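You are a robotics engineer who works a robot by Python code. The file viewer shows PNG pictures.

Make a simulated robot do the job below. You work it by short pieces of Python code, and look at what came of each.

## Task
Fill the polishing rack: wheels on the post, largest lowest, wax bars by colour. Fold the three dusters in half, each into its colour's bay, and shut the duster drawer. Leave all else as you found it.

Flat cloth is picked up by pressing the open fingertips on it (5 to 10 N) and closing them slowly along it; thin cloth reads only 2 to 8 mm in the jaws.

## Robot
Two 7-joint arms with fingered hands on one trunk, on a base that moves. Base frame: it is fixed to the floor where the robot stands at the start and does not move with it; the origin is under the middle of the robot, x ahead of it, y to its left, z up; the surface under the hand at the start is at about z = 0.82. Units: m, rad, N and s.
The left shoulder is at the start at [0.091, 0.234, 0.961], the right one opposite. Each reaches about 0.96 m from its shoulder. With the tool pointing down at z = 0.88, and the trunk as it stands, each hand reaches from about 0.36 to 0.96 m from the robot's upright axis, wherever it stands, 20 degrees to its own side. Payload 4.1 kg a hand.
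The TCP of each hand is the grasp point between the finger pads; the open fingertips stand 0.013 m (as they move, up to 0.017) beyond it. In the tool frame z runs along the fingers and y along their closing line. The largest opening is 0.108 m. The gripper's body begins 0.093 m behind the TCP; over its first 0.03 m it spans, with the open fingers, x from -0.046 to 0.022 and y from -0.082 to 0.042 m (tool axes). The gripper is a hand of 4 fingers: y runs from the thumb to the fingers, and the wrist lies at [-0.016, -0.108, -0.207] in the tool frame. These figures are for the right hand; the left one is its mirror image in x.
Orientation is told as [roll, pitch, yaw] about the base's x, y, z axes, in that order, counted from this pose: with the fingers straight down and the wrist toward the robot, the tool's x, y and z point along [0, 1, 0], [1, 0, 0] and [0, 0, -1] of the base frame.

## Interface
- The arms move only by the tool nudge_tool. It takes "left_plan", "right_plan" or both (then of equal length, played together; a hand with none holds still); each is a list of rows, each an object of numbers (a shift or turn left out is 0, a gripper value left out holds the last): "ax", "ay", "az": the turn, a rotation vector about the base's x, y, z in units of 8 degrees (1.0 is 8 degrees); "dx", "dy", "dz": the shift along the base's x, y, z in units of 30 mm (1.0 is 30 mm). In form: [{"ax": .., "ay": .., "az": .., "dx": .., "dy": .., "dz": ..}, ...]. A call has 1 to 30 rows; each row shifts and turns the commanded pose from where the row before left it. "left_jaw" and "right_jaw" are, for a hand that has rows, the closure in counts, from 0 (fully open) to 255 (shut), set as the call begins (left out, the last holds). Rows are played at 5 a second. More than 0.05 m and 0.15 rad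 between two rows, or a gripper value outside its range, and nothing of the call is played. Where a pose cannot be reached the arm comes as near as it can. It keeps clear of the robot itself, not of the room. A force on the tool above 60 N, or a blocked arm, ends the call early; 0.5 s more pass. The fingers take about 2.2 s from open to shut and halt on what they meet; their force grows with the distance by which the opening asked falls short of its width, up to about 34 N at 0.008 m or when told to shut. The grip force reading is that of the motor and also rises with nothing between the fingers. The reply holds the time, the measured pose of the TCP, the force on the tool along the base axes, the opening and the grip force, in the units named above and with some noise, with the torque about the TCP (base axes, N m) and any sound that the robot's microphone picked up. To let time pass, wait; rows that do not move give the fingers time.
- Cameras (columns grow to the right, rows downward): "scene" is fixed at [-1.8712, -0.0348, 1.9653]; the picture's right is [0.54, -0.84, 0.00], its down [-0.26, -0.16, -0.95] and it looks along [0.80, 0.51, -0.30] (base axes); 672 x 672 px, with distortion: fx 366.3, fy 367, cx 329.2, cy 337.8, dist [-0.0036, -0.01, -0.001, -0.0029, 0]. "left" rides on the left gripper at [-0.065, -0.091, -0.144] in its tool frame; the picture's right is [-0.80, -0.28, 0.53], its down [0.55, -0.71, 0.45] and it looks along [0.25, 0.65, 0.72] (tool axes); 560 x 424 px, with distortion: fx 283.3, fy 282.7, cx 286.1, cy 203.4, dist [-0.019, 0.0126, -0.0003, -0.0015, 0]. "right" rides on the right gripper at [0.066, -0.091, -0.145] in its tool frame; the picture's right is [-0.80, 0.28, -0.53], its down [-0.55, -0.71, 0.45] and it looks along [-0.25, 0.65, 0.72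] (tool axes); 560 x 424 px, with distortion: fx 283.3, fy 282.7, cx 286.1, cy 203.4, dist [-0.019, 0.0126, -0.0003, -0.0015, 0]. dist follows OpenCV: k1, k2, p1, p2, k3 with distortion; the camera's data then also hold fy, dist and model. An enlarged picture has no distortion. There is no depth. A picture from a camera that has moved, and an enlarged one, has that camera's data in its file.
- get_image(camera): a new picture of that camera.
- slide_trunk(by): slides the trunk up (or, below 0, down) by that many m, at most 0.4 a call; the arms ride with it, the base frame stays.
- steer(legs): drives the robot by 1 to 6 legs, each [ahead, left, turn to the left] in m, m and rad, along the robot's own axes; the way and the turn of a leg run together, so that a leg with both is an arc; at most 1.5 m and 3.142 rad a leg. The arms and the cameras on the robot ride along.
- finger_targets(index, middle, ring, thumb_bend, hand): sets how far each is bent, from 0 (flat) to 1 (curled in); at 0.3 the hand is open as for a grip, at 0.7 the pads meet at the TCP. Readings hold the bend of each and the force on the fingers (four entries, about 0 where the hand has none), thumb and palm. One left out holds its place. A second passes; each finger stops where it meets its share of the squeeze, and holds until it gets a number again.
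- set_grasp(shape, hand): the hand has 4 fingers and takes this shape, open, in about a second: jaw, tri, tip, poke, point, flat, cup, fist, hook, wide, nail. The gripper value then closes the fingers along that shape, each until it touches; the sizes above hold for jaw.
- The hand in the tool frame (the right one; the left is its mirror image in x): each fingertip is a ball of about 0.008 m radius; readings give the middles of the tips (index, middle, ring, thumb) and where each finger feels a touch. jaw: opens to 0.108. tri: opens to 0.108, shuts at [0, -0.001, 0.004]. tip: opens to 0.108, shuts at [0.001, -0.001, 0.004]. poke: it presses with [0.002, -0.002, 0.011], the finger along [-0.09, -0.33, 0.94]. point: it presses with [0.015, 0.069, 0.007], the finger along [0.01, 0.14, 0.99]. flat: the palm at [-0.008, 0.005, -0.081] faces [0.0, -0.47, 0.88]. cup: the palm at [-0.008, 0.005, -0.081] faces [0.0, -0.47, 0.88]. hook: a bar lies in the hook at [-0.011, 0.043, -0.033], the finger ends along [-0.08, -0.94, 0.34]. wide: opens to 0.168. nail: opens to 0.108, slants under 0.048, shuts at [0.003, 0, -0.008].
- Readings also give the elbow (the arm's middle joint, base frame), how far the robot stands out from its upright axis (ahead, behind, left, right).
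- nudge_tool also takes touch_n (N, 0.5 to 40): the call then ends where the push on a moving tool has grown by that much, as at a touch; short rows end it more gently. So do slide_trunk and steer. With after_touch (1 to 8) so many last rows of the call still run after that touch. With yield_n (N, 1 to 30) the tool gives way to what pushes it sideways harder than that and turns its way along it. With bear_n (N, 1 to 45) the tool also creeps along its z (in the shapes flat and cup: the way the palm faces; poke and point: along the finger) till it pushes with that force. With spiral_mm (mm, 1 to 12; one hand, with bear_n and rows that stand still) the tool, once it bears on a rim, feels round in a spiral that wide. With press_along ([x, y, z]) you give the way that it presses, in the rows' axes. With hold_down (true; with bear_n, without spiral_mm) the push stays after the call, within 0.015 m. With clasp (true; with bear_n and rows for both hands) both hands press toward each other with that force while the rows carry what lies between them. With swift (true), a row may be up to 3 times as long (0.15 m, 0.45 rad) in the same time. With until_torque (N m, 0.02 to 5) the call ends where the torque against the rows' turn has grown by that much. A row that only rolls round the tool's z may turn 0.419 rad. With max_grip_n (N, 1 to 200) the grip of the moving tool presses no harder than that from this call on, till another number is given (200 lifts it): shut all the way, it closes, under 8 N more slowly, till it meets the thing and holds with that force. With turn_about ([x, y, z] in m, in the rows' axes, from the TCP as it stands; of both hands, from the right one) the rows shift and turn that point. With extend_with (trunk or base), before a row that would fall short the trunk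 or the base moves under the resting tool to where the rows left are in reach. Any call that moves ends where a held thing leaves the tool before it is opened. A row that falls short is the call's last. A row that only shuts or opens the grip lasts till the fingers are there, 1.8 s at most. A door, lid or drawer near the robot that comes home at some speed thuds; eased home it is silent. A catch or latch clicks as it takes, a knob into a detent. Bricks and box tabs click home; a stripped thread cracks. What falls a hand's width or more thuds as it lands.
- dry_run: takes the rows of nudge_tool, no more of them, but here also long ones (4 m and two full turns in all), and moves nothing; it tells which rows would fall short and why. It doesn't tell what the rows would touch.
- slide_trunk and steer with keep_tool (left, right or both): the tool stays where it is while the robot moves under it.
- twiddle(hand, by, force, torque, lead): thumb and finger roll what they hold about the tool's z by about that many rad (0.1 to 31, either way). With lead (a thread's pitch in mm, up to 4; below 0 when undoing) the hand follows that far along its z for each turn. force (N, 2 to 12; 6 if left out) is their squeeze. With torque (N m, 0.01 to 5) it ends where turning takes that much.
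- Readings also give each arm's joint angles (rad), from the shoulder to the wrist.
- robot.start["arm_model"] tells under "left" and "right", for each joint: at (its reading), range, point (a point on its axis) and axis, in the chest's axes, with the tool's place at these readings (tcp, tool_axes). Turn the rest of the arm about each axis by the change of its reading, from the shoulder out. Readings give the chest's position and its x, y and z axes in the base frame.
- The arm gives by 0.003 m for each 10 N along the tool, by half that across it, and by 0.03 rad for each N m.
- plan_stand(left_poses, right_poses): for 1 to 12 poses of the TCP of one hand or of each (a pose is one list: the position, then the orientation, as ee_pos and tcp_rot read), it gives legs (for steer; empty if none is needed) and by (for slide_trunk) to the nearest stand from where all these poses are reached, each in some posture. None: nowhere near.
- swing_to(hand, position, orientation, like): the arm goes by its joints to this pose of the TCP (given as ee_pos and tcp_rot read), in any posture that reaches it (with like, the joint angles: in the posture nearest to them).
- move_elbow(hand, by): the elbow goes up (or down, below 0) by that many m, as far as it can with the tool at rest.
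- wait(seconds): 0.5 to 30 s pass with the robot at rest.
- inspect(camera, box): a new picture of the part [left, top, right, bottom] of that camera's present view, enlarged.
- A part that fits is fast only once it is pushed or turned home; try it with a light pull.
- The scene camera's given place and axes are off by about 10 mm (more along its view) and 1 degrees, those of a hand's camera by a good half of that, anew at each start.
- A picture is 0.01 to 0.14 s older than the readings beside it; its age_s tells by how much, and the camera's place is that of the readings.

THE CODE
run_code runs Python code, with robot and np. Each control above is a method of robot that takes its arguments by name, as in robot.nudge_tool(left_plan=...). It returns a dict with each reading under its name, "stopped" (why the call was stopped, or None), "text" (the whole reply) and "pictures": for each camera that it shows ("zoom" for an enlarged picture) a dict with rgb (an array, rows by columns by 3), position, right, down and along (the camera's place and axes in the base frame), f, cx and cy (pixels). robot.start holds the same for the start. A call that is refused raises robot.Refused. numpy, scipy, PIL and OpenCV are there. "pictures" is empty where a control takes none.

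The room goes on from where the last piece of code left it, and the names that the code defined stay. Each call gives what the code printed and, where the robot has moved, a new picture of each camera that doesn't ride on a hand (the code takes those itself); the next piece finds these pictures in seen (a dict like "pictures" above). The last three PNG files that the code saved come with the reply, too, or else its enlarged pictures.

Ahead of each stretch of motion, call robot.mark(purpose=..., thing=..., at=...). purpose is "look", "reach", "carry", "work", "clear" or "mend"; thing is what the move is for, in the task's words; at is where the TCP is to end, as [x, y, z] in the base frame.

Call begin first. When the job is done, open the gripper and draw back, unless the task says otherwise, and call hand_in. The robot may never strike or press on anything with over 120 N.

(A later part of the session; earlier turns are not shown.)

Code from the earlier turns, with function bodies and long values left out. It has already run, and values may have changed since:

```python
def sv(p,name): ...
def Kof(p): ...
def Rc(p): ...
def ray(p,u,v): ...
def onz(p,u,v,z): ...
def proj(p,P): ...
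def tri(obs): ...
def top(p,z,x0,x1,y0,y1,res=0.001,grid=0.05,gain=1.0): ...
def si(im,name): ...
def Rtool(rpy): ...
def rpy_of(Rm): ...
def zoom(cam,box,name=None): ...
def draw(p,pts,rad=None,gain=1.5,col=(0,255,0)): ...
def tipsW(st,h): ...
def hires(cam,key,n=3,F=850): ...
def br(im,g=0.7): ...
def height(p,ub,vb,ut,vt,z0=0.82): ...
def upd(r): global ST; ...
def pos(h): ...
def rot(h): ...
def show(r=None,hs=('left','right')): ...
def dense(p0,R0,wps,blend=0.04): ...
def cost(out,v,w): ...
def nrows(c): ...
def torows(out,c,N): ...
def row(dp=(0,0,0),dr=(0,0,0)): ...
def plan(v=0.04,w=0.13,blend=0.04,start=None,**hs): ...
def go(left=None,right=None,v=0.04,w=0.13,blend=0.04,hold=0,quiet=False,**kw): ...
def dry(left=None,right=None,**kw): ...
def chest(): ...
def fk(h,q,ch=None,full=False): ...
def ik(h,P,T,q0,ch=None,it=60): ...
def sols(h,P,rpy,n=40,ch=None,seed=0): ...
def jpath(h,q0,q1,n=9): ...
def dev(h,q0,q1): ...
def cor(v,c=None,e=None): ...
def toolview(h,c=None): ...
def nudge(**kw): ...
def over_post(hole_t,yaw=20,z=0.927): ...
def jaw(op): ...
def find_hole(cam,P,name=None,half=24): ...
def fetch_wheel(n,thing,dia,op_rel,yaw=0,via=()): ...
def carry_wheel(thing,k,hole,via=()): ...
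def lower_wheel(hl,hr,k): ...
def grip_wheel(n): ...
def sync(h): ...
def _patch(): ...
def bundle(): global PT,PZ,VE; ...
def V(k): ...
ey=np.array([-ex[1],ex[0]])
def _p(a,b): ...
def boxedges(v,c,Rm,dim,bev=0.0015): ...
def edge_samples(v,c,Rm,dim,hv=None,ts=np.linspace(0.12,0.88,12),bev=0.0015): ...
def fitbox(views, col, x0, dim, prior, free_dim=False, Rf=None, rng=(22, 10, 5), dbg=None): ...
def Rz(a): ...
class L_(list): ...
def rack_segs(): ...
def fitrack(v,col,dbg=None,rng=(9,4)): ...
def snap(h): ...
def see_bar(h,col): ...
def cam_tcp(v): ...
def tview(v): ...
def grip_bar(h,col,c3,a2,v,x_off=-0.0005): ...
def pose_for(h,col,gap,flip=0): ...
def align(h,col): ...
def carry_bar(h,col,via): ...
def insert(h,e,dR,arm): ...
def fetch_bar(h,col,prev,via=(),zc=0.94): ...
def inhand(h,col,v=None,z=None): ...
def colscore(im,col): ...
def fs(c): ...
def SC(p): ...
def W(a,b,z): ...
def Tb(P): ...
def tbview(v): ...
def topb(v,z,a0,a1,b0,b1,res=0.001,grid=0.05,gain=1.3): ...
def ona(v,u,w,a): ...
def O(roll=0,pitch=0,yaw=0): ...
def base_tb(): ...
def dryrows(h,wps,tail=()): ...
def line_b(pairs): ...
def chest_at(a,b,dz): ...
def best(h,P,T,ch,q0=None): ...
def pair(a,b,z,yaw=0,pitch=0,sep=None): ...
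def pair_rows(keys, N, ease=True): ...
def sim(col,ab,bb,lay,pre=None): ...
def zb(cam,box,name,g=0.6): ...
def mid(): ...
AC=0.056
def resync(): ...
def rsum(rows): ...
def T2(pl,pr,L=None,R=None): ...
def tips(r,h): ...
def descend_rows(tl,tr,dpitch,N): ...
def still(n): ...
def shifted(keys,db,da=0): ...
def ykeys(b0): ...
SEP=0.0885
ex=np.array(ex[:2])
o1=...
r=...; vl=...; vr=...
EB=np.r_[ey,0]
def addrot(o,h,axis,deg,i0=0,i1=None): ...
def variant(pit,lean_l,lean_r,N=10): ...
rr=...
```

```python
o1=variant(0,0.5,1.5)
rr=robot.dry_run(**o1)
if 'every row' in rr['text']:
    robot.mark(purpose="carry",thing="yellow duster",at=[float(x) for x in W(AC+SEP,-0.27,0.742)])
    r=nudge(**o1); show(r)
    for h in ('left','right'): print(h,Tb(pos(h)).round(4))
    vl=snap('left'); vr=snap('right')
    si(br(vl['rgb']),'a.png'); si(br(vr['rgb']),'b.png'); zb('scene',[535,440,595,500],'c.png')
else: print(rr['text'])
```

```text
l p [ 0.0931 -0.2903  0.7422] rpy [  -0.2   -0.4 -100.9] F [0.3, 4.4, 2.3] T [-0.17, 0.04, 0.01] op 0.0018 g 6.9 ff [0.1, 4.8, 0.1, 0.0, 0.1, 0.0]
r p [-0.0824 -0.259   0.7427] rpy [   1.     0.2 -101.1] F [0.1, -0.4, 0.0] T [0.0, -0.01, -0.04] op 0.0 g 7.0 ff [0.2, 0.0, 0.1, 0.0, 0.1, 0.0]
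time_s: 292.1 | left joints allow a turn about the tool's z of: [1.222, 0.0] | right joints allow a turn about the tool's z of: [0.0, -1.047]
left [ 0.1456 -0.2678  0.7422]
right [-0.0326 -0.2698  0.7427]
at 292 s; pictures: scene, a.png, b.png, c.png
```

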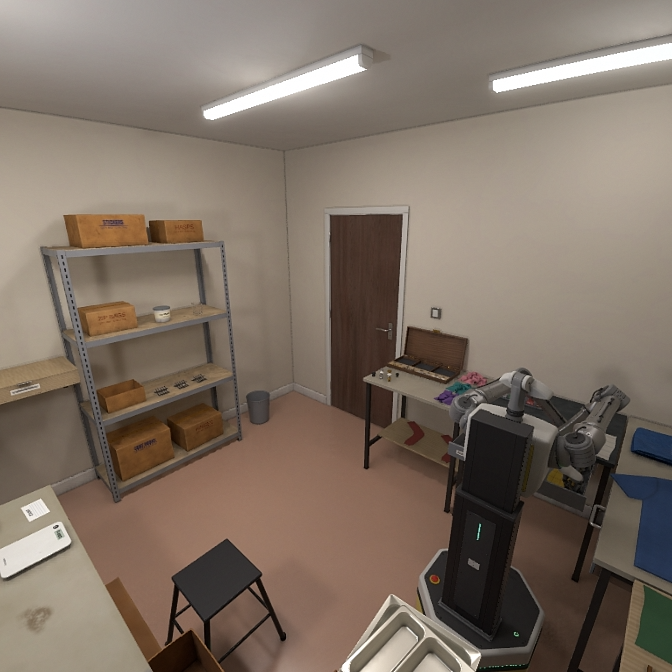

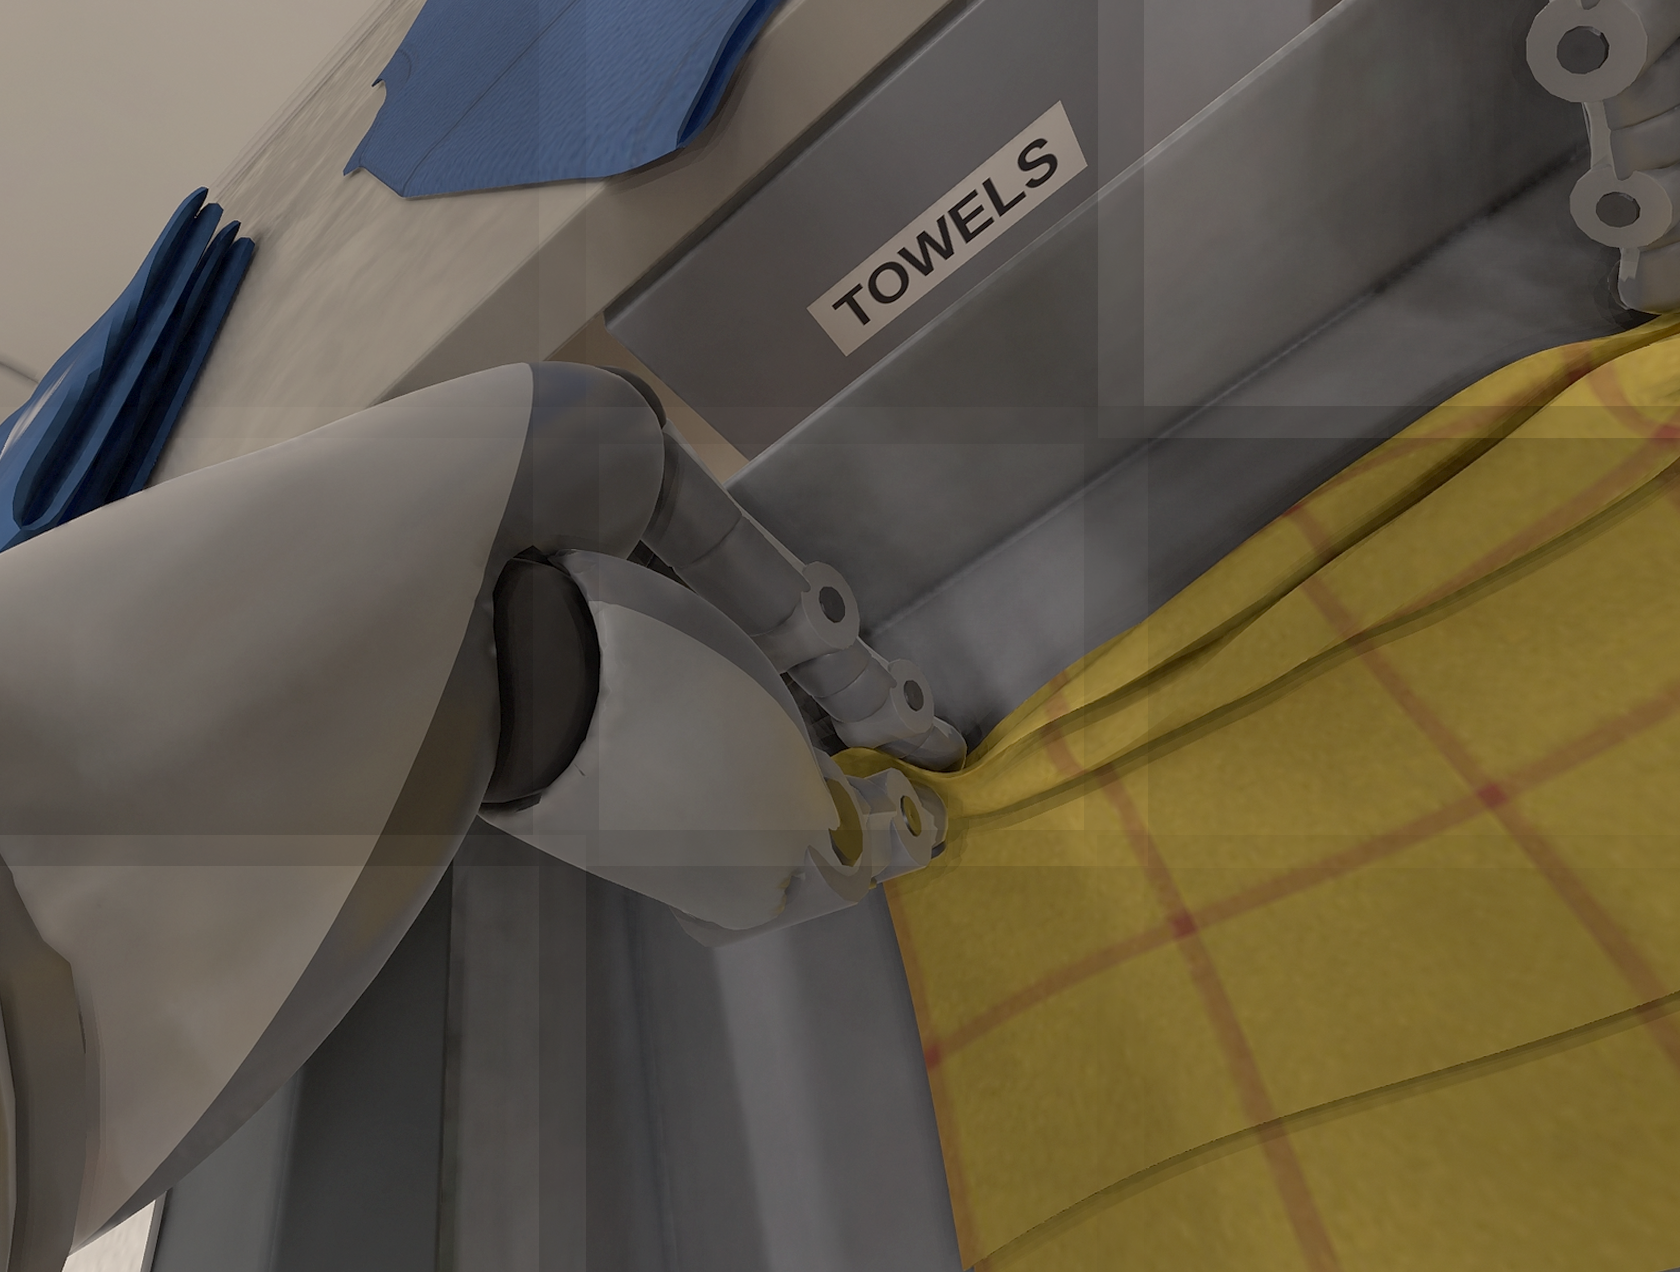

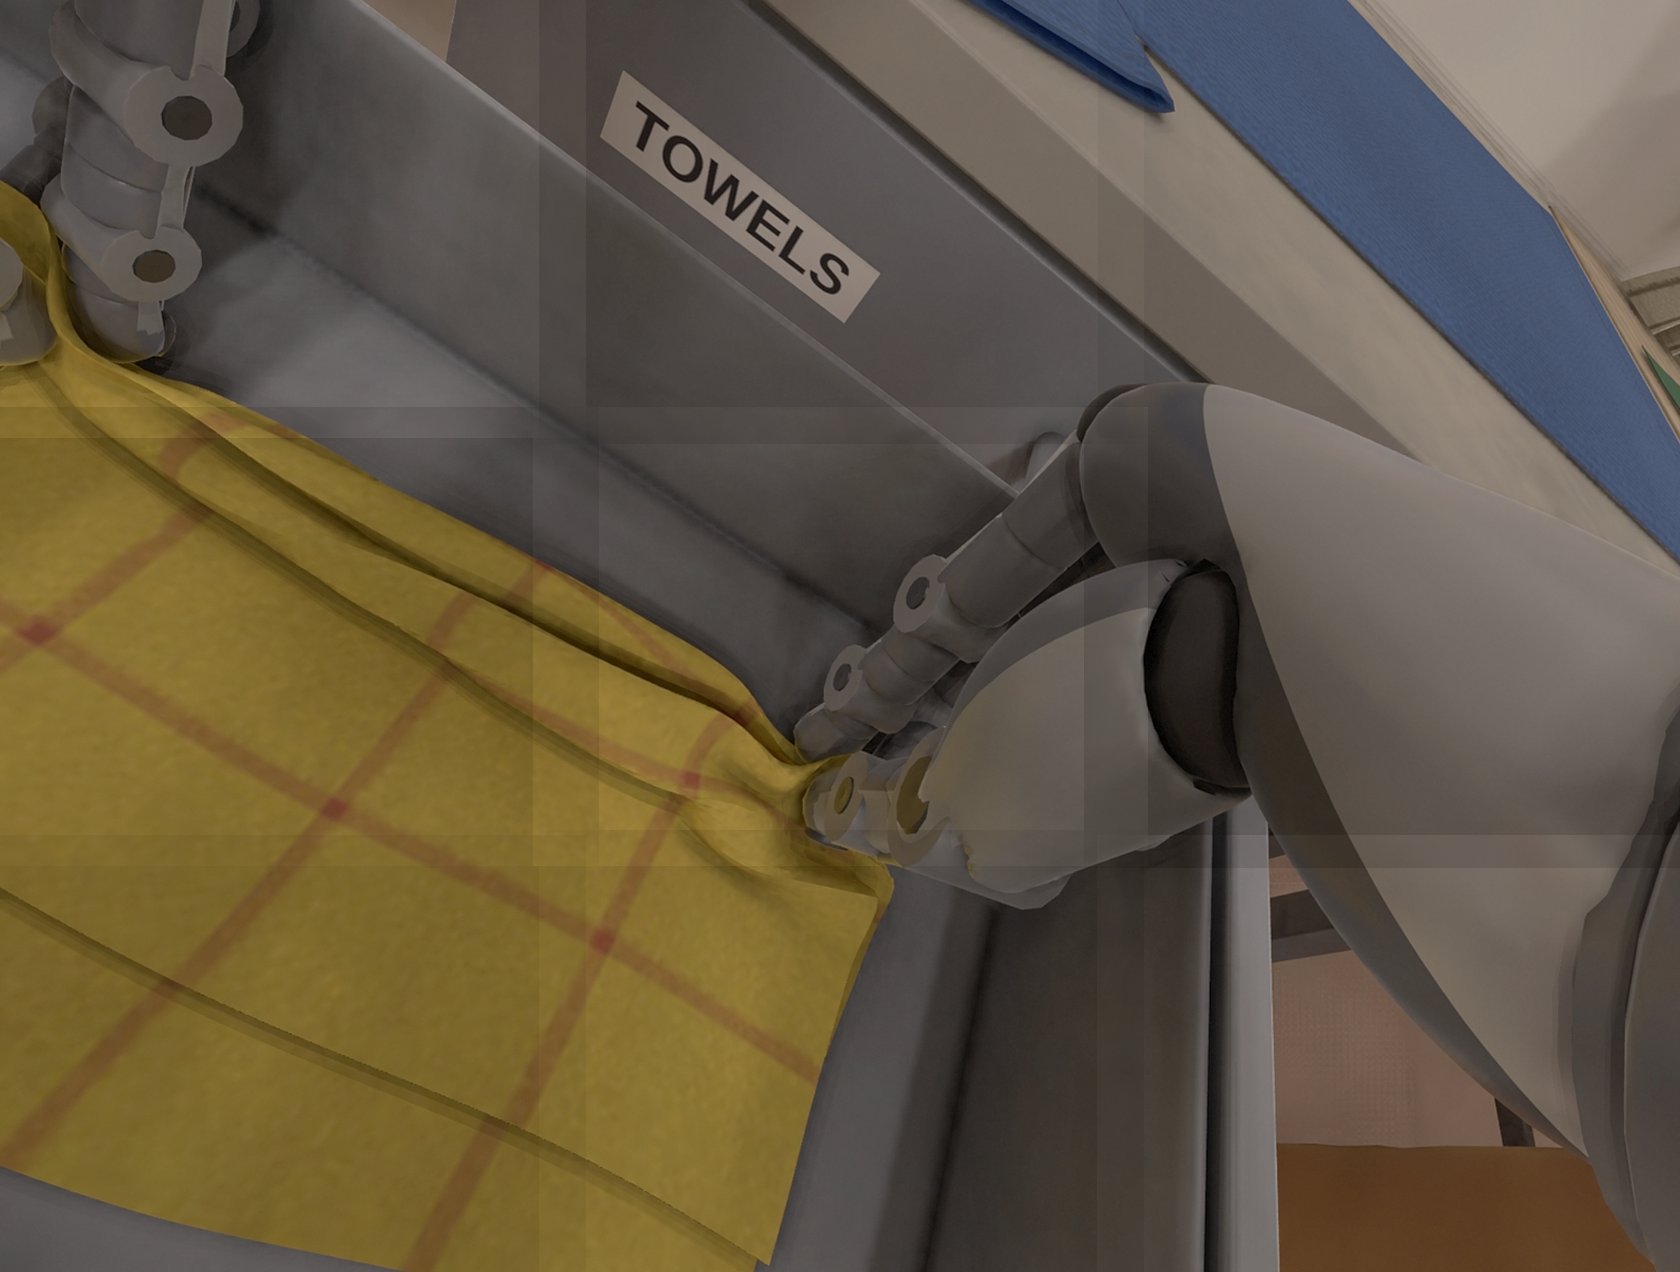

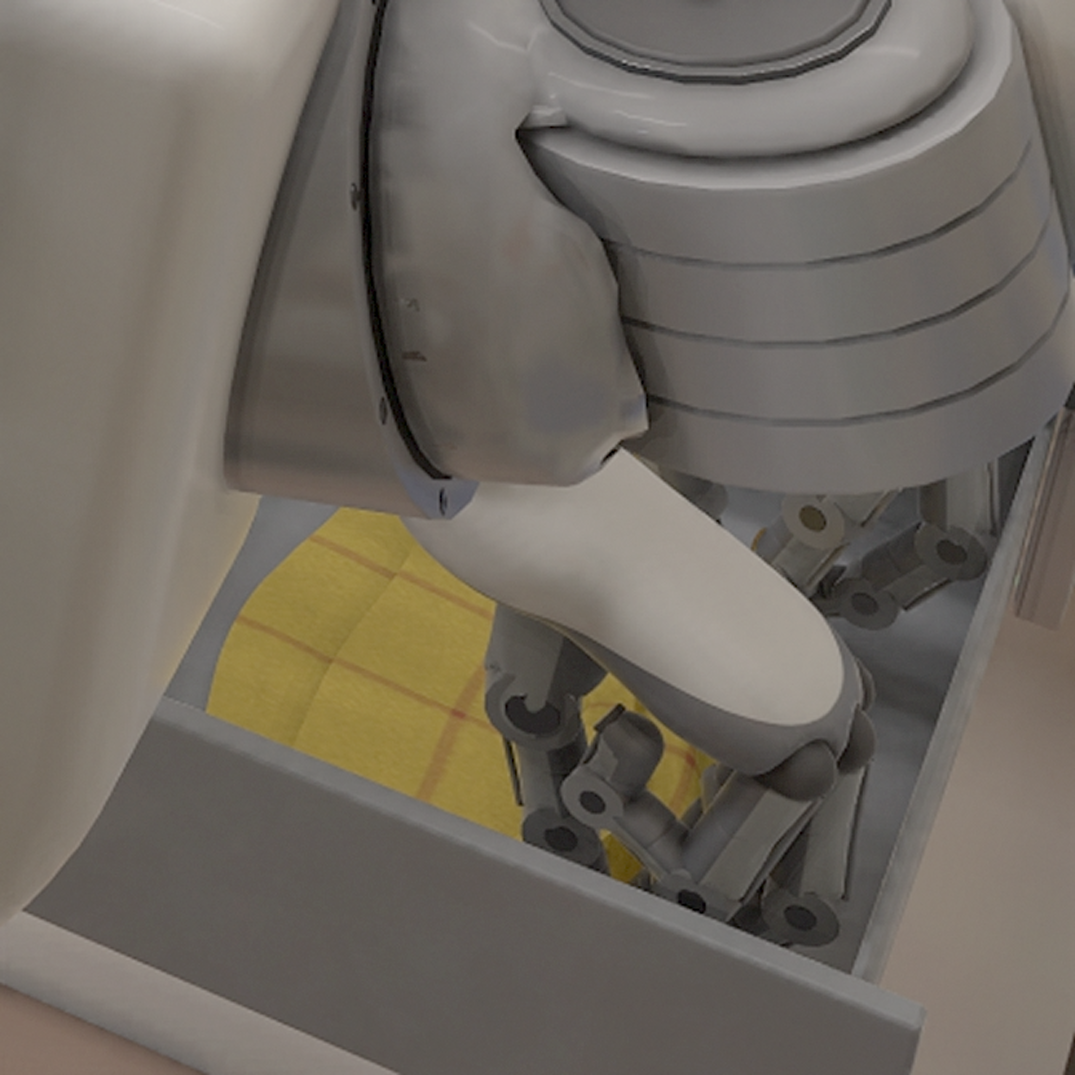

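```python
A=topb(vl,0.725,-0.11,0.22,-0.34,-0.10,res=0.0004,grid=0.025,gain=1.5); B=topb(vr,0.725,-0.11,0.22,-0.34,-0.10,res=0.0004,grid=0.025,gain=1.5)
si(np.hstack([A,B]),'a.png')
for nm,pl,pr in [('s1',(1185,925),(37,632)),('s1',(1492,796),(336,808)),('crease',(1108,770),(205,513)),('crease',(1353,638),(447,662)),('crest',(1298,590),(470,597)),('far',(1290,512),(543,570)),('s2',(1668,435),(692,780))]:
    o=T2(pl,pr); print(nm,Tb(o[0]).round(4),o[1])
```

```text
s1 [ 0.1088 -0.2222  0.7193] [0.001, 0.001]
s1 [ 0.0536 -0.2186  0.7184] [0.0008, 0.0008]
crease [ 0.107  -0.2565  0.7179] [0.0012, 0.0012]
crease [ 0.0537 -0.2524  0.7226] [0.0013, 0.0013]
crest [ 0.057  -0.2622  0.7321] [0.0009, 0.0009]
far [ 0.0487 -0.2759  0.7342] [0.0014, 0.0014]
s2 [-0.0003 -0.2502  0.7352] [0.0008, 0.0008]
at 292 s; pictures: a.png
```

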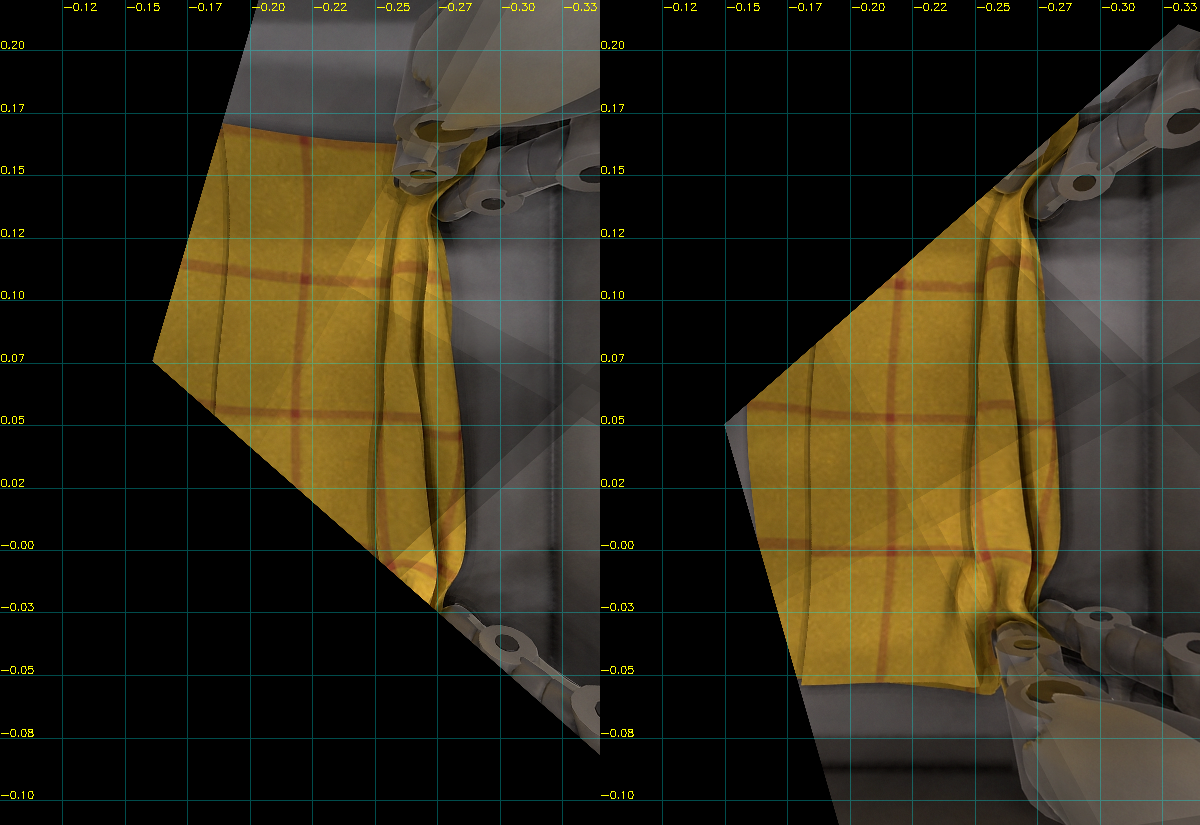

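```python
robot.mark(purpose="clear",thing="yellow duster",at=[float(x) for x in W(AC+SEP,-0.245,0.79)])
o1=pair_rows([(AC,-0.27,0.742,-90,0),(AC,-0.262,0.749,-90,-1),(AC,-0.257,0.755,-90,-2)],3,ease=False)
o2=pair_rows([(AC,-0.257,0.755,-90,-2),(AC,-0.255,0.772,-90,-1),(AC,-0.245,0.795,-90,0)],5)
o={k_:o1[k_]+o2[k_] for k_ in o1}
rr=robot.dry_run(**o)
if 'every row' in rr['text']:
    r=nudge(left_jaw=jaw(0.022),right_jaw=jaw(0.022),**o); show(r)
    for h in ('left','right'): print(h,Tb(pos(h)).round(4))
    vl=snap('left'); vr=snap('right')
    si(br(vl['rgb']),'a.png'); si(br(vr['rgb']),'b.png'); zb('scene',[535,440,595,500],'c.png')
else: print(rr['text'])
```

```text
l p [ 0.0967 -0.2686  0.7946] rpy [  -0.3   -0.3 -101.2] F [-0.9, 0.1, -0.1] T [0.03, -0.02, -0.03] op 0.0265 g 0.1 ff [0.0, 0.0, 0.1, 0.0, 0.0, 0.1]
r p [-0.0773 -0.2348  0.7945] rpy [   1.5    0.1 -101.2] F [0.9, -1.6, 0.4] T [0.01, -0.02, -0.01] op 0.0261 g 0.0 ff [0.0, 0.0, 0.0, 0.0, 0.1, 0.0]
time_s: 294.8 | left joints allow a turn about the tool's z of: [1.571, 0.0] | right joints allow a turn about the tool's z of: [0.0, -0.873]
left [ 0.1451 -0.2458  0.7946]
right [-0.0321 -0.2451  0.7945]
at 295 s; pictures: scene, a.png, b.png, c.png
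```

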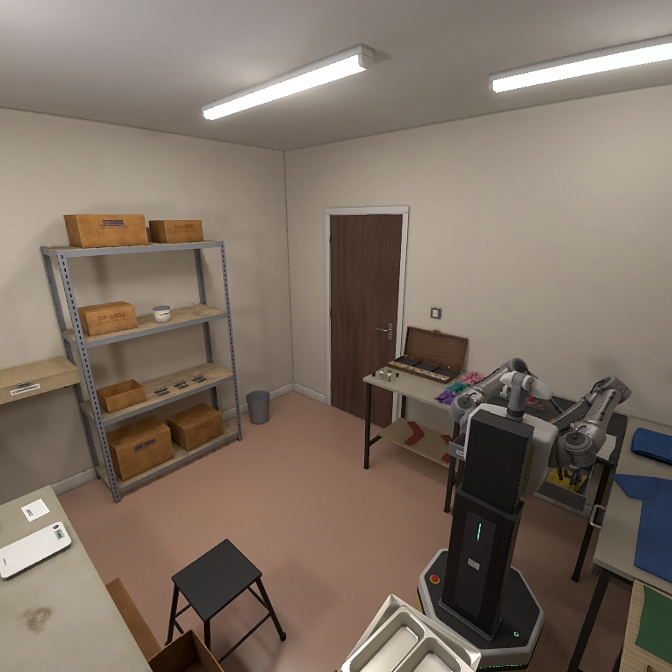

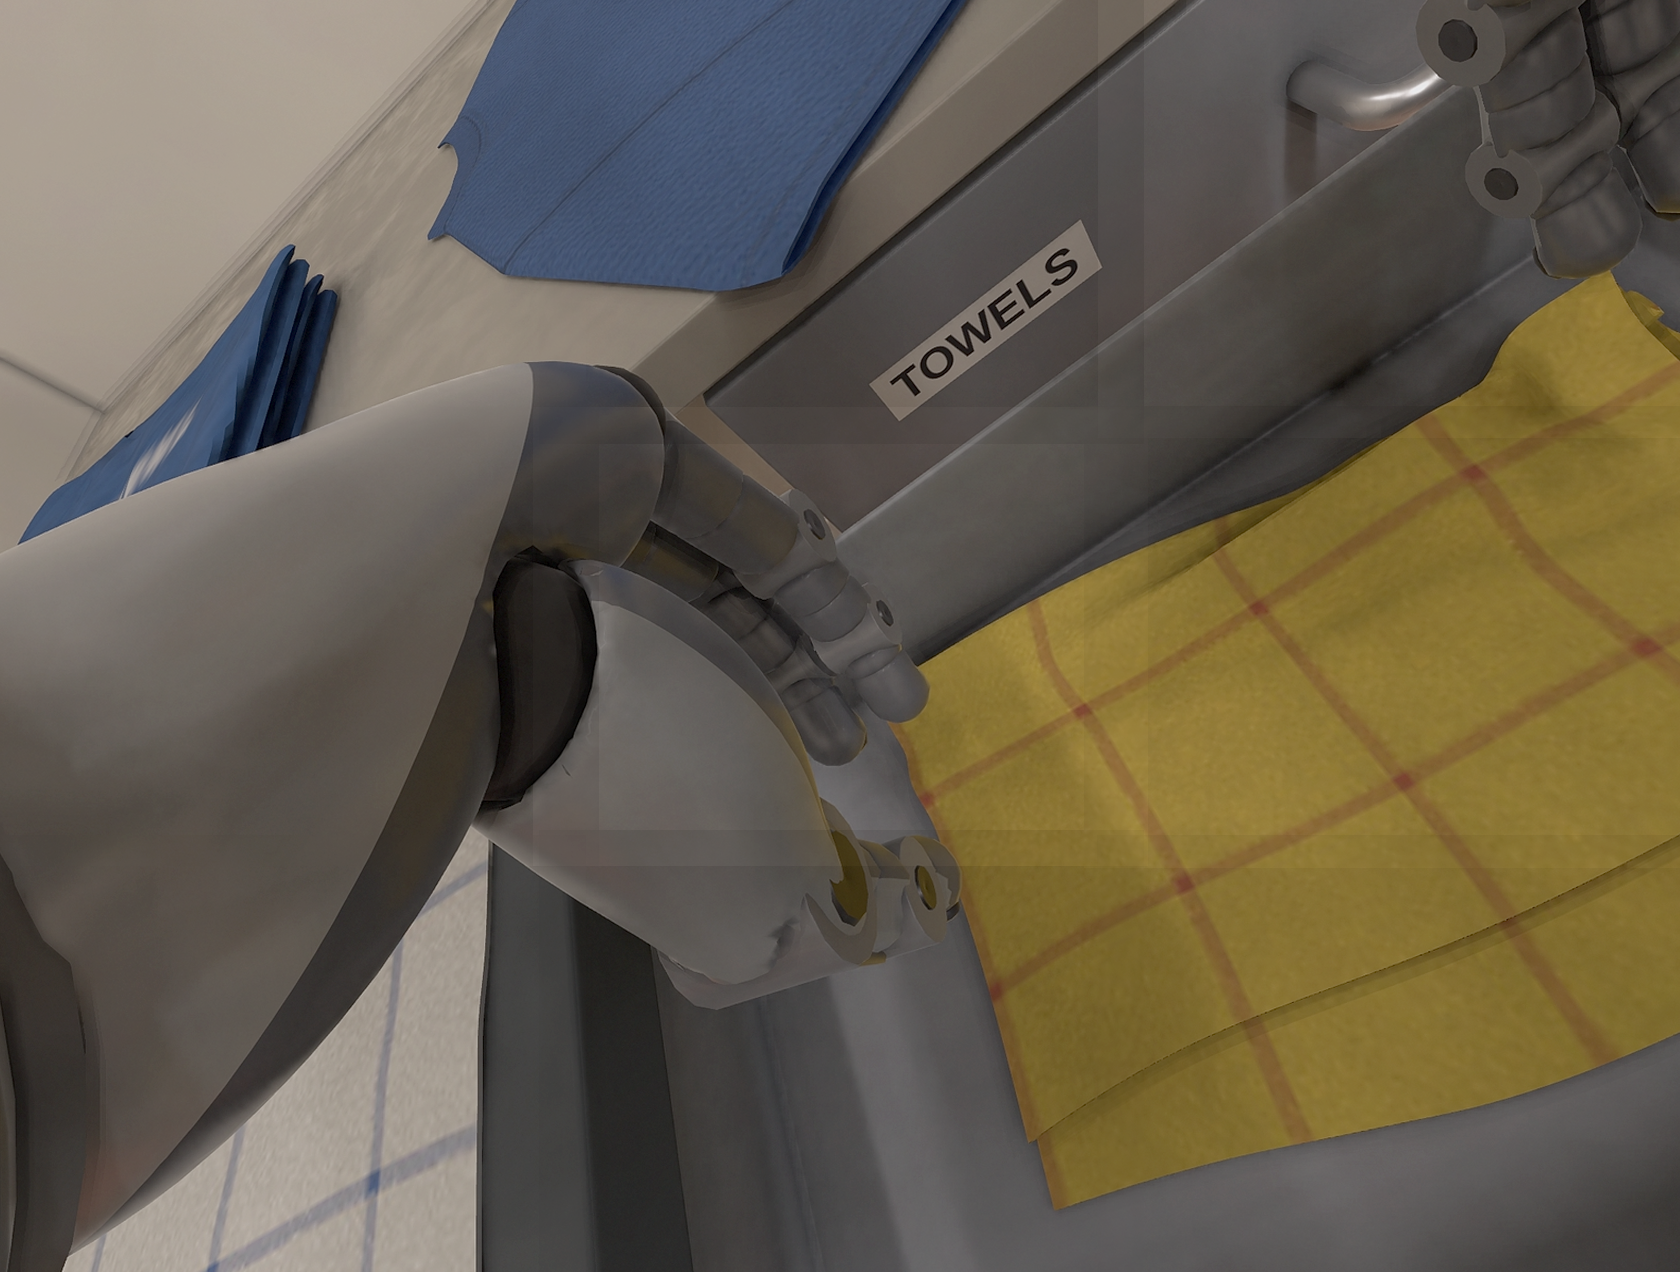

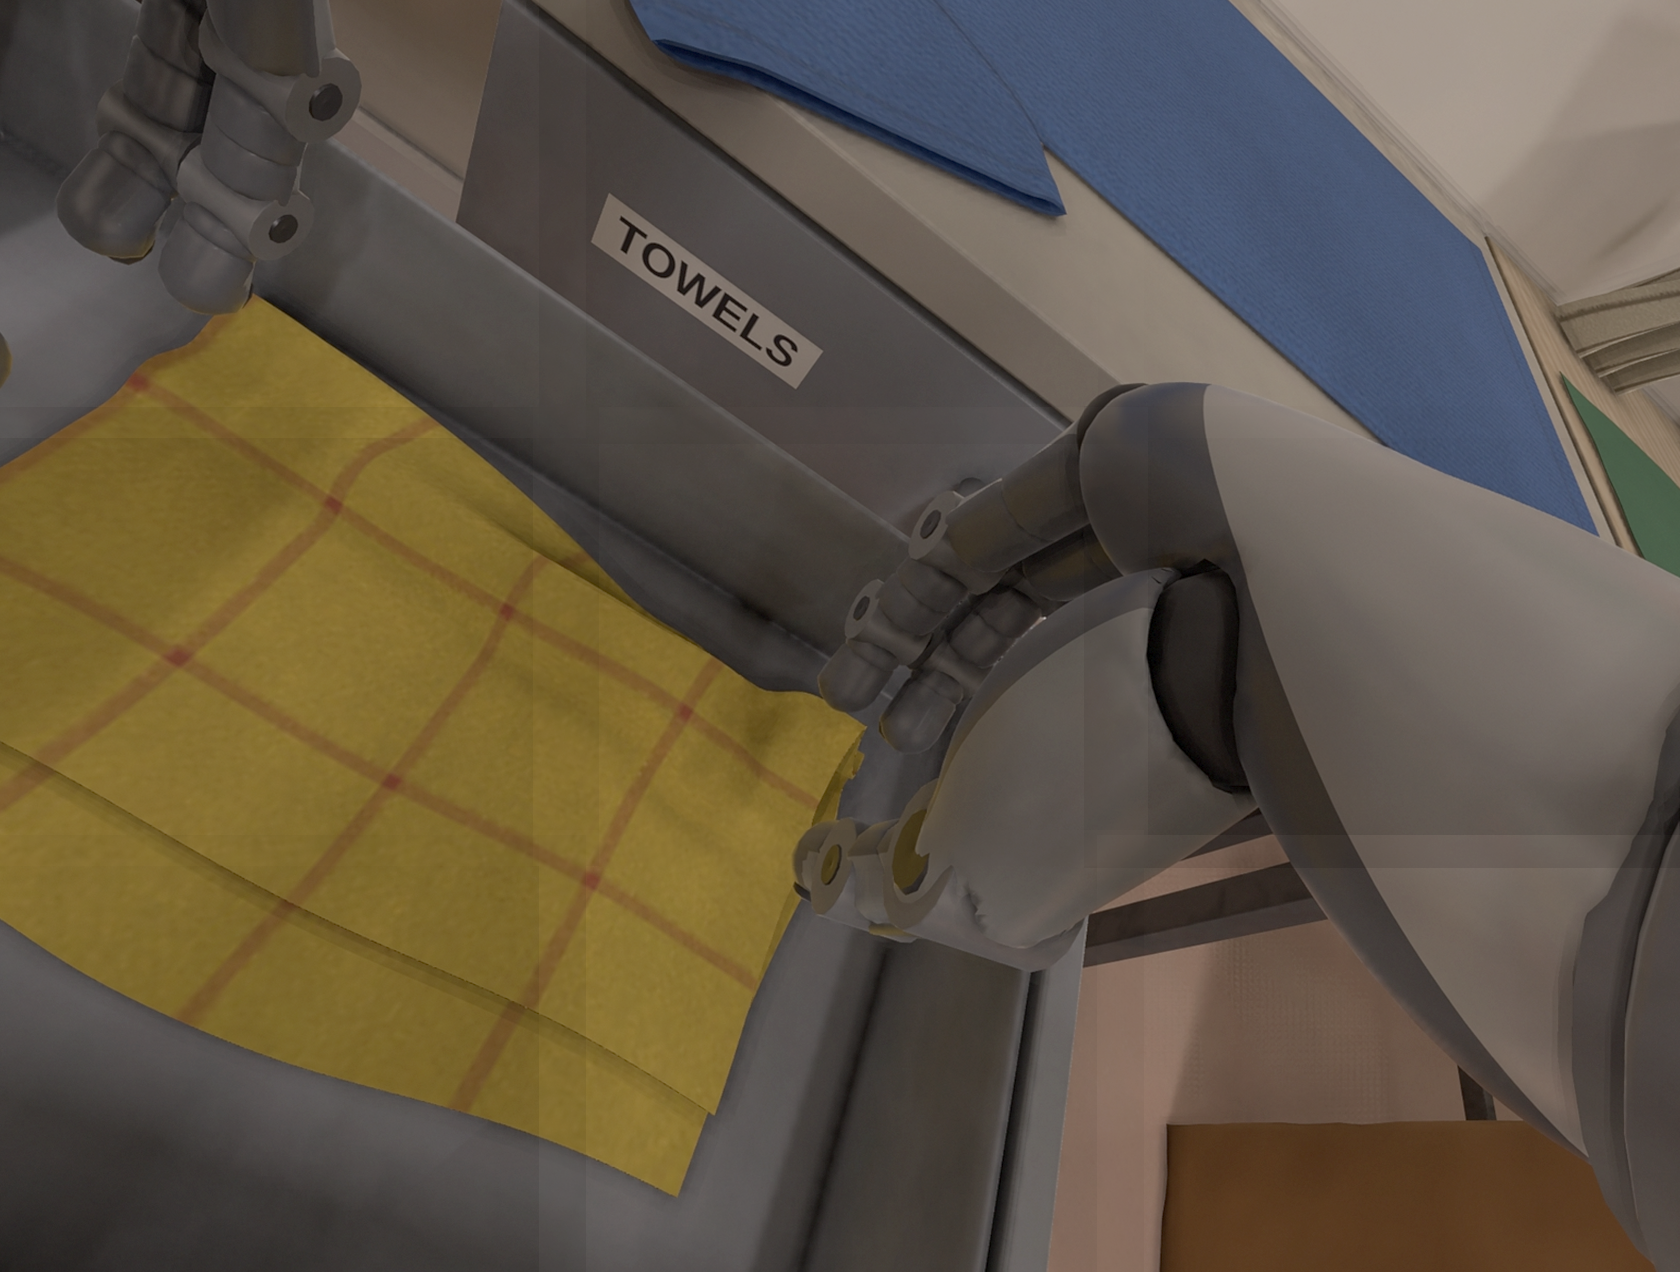

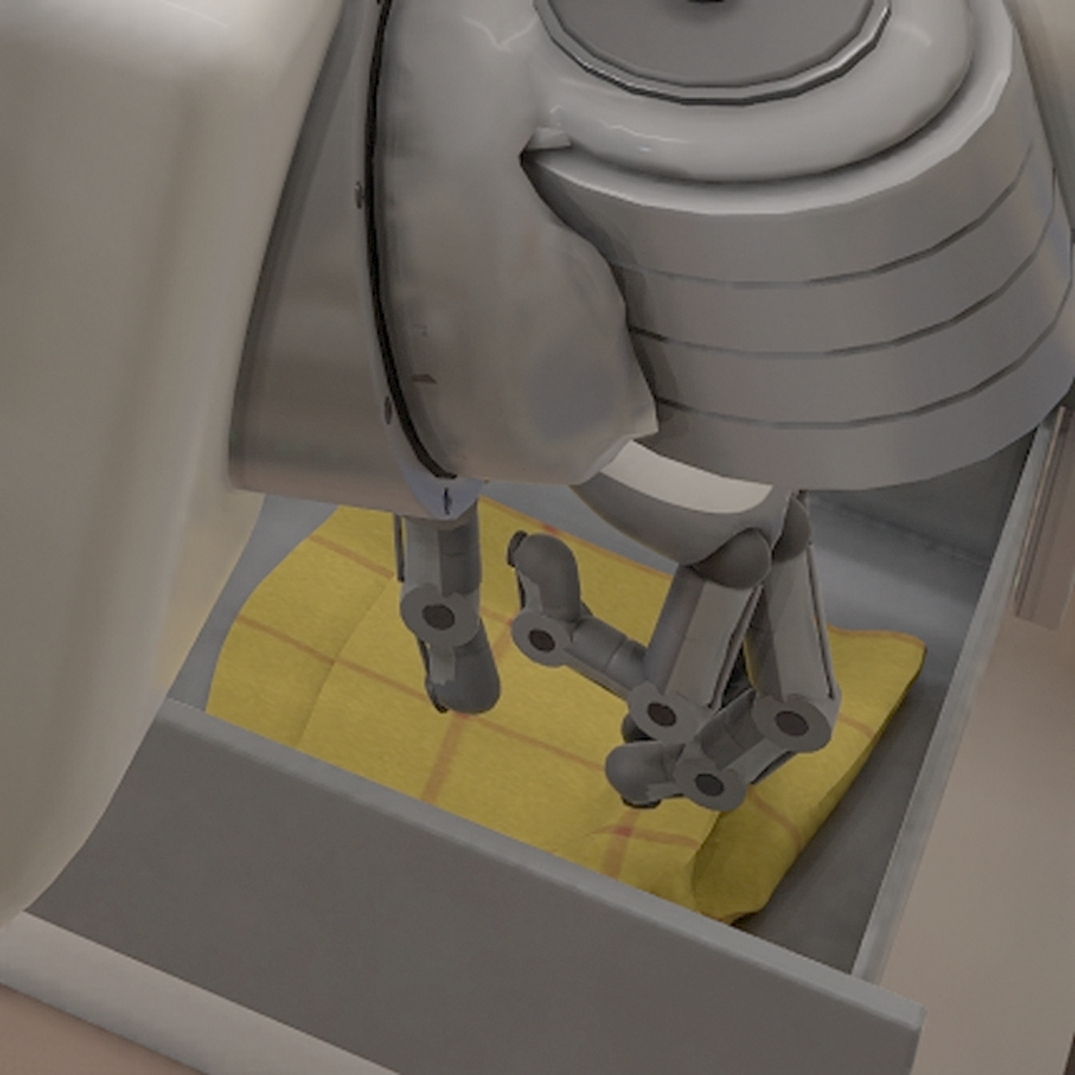

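```python
A=topb(vl,0.725,-0.11,0.22,-0.34,-0.10,res=0.0004,grid=0.025,gain=1.5); B=topb(vr,0.725,-0.11,0.22,-0.34,-0.10,res=0.0004,grid=0.025,gain=1.5)
si(np.hstack([A,B]),'a.png')
for nm,v_,p1,p2 in [('far corner',vl,(1030,1141),(1057,1209)),('q1',vl,(1252,1020),(1300,1140)),('mid',vr,(288,903),(186,1020)),('q3',vr,(530,1005),(462,1110)),('near corner',vr,(715,1114),(678,1196))]:
    P1=Tb(onz(v_,*p1,0.7245)); P2=Tb(onz(v_,*p2,0.722)); print(nm,P1.round(3),P2.round(3),np.linalg.norm((P1-P2)[:2]).round(4))
for nm,pl,pr in [('s1',(1185,885),(178,657)),('s1',(1404,780),(393,782)),('s2',(1082,710),(335,504)),('s2',(1259,607),(508,611)),('s2',(1475,471),(686,712)),('crest',(1218,548),(540,560)),('crest',(1425,418),(716,662)),('far',(1035,602),(430,422))]:
    o=T2(pl,pr); print(nm,Tb(o[0]).round(4),o[1])
```

```text
far corner [ 0.171 -0.187  0.724] [ 0.171 -0.174  0.722] 0.0136
q1 [ 0.112 -0.19   0.724] [ 0.116 -0.168  0.722] 0.0226
mid [ 0.056 -0.185  0.724] [ 0.058 -0.159  0.722] 0.0254
q3 [-0.001 -0.186  0.724] [ 0.001 -0.163  0.722] 0.0233
near corner [-0.054 -0.182  0.724] [-0.053 -0.164  0.722] 0.0178
s1 [ 0.1104 -0.2237  0.7143] [0.0006, 0.0006]
s1 [ 0.054  -0.2204  0.7159] [0.0008, 0.0008]
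s2 [ 0.1096 -0.2779  0.7191] [0.0009, 0.0009]
s2 [ 0.0554 -0.2701  0.7305] [0.0009, 0.0009]
s2 [ 0.0002 -0.2664  0.7386] [0.0009, 0.0009]
crest [ 0.0555 -0.2817  0.7446] [0.002, 0.002]
crest [ 0.0001 -0.2822  0.7444] [0.0011, 0.0011]
far [ 0.1036 -0.3086  0.7335] [0.0013, 0.0013]
at 295 s; pictures: a.png
```

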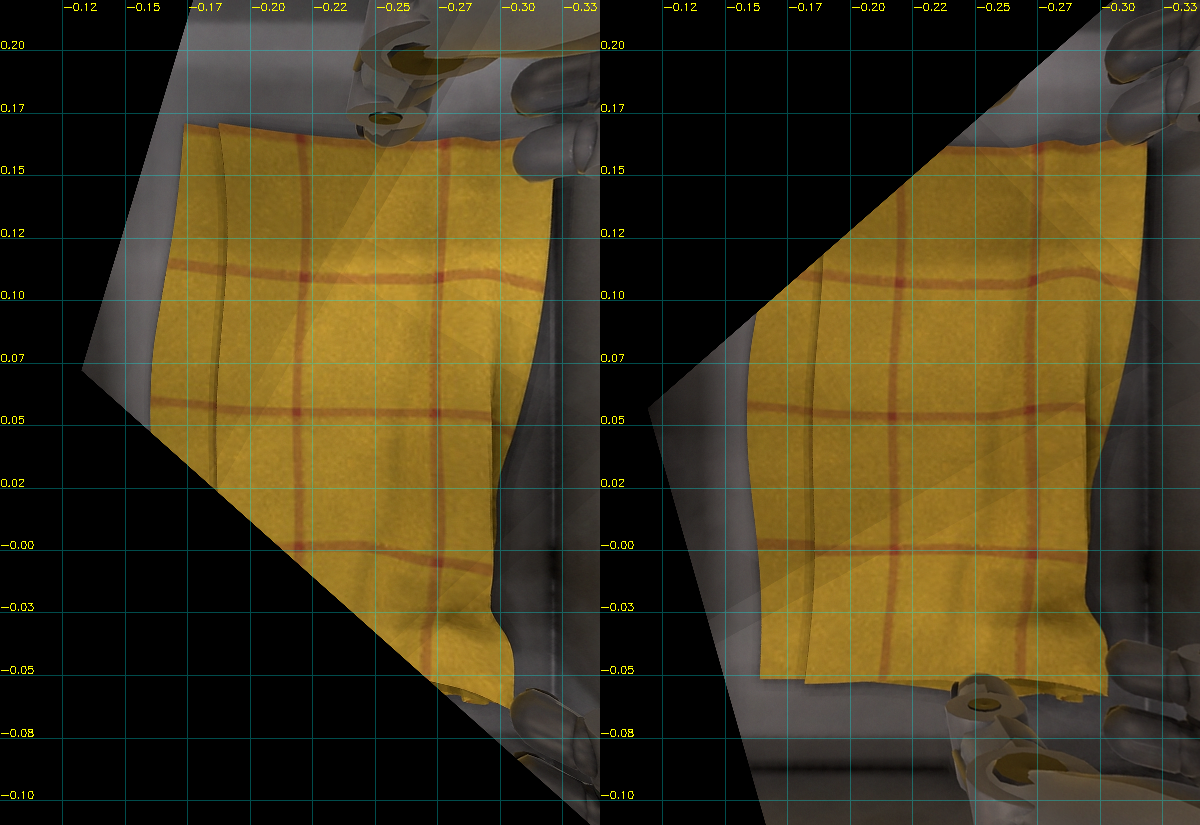

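```python
robot.mark(purpose="work",thing="yellow duster",at=[float(x) for x in W(AC+SEP,-0.202,0.735)])
o1=pair_rows([(AC,-0.245,0.795,-90,0),(AC,-0.228,0.768,-90,0),(AC,-0.223,0.7395,-90,-0.5)],6)
rr=robot.dry_run(**o1)
if 'every row' in rr['text']:
    r=nudge(**o1); show(r)
    r=nudge(bear_n=2.5,**still(3)); show(r)
    for h in ('left','right'): print(h,Tb(pos(h)).round(4))
else: print(rr['text'])
```

```text
l p [ 0.0996 -0.2475  0.7396] rpy [  -0.1   -0.6 -101.3] F [0.1, -0.7, 0.3] T [0.0, -0.04, -0.01] op 0.0265 g 0.0 ff [0.1, 0.1, 0.1, 0.0, 0.0, 0.1]
r p [-0.0723 -0.2125  0.7408] rpy [   1.4   -0.4 -101.1] F [0.1, 0.1, 0.7] T [-0.01, -0.01, -0.03] op 0.0261 g 0.0 ff [0.1, 0.1, 0.0, 0.0, 0.0, 0.0]
time_s: 297.4 | left joints allow a turn about the tool's z of: [1.571, 0.0] | right joints allow a turn about the tool's z of: [0.0, -1.222]
l p [ 0.0995 -0.2477  0.7371] rpy [  -0.1   -0.5 -101.3] F [0.3, 0.3, -0.1] T [-0.01, 0.02, -0.01] op 0.0265 g 0.1 ff [0.0, 0.0, 0.0, 0.0, 0.0, 0.0]
r p [-0.0715 -0.2127  0.7374] rpy [   1.3   -0.4 -101.2] F [-0.2, 0.6, 0.2] T [-0.02, 0.04, 0.01] op 0.0261 g 0.1 ff [0.0, 0.0, 0.0, 0.1, 0.0, 0.0]
time_s: 298.3 | left joints allow a turn about the tool's z of: [1.571, 0.0] | right joints allow a turn about the tool's z of: [0.0, -1.396]
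left [ 0.144  -0.2248  0.7371]
right [-0.0306 -0.2223  0.7374]
at 298 s; pictures: scene
```

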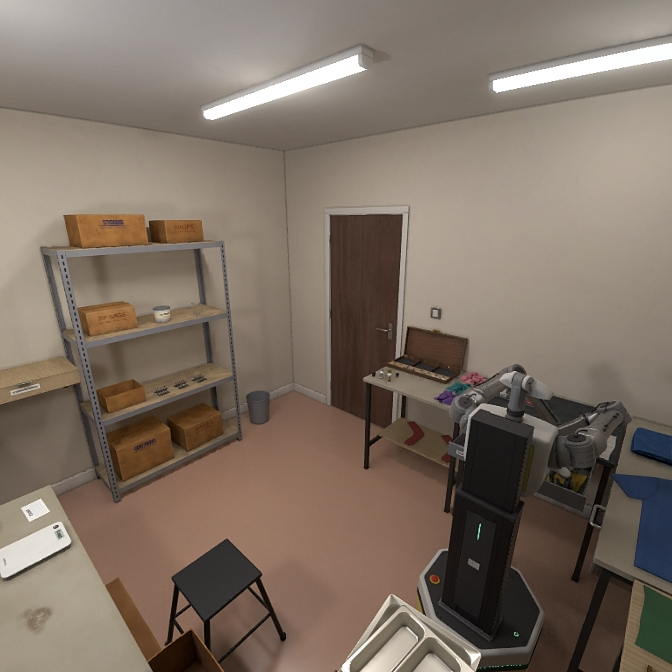

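```python
o={}
for h,d in (('left',0.018),('right',0.021)):
    o[h+'_plan']=[row() for _ in range(4)]+[row(EB*d*w) for w in (0.12,0.22,0.26,0.24,0.16)]
r=nudge(bear_n=2.5,**o); show(r)
for h in ('left','right'): print(h,Tb(pos(h)).round(4))
vl=snap('left'); vr=snap('right')
A=topb(vl,0.725,-0.11,0.22,-0.34,-0.10,res=0.0004,grid=0.025,gain=1.5); B=topb(vr,0.725,-0.11,0.22,-0.34,-0.10,res=0.0004,grid=0.025,gain=1.5)
si(np.hstack([A,B]),'a.png'); si(br(vr['rgb']),'b.png'); zb('scene',[535,440,595,500],'c.png')
```

```text
l p [ 0.1029 -0.2299  0.7369] rpy [   0.    -0.7 -101.3] F [0.1, 0.2, 2.8] T [-0.05, -0.03, -0.03] op 0.0255 g 0.0 ff [0.0, 0.0, 0.0, 0.1, 0.1, 0.0]
r p [-0.0679 -0.1913  0.7372] rpy [   1.3   -0.5 -101.1] F [-0.3, -0.3, 3.0] T [0.01, 0.01, 0.01] op 0.0256 g 0.0 ff [0.0, 0.1, 0.0, 0.1, 0.0, 0.0]
time_s: 300.6 | left joints allow a turn about the tool's z of: [1.745, 0.0] | right joints allow a turn about the tool's z of: [0.0, -1.396]
left [ 0.144  -0.2067  0.7369]
right [-0.031  -0.2006  0.7372]
at 301 s; pictures: scene, a.png, b.png, c.png
```

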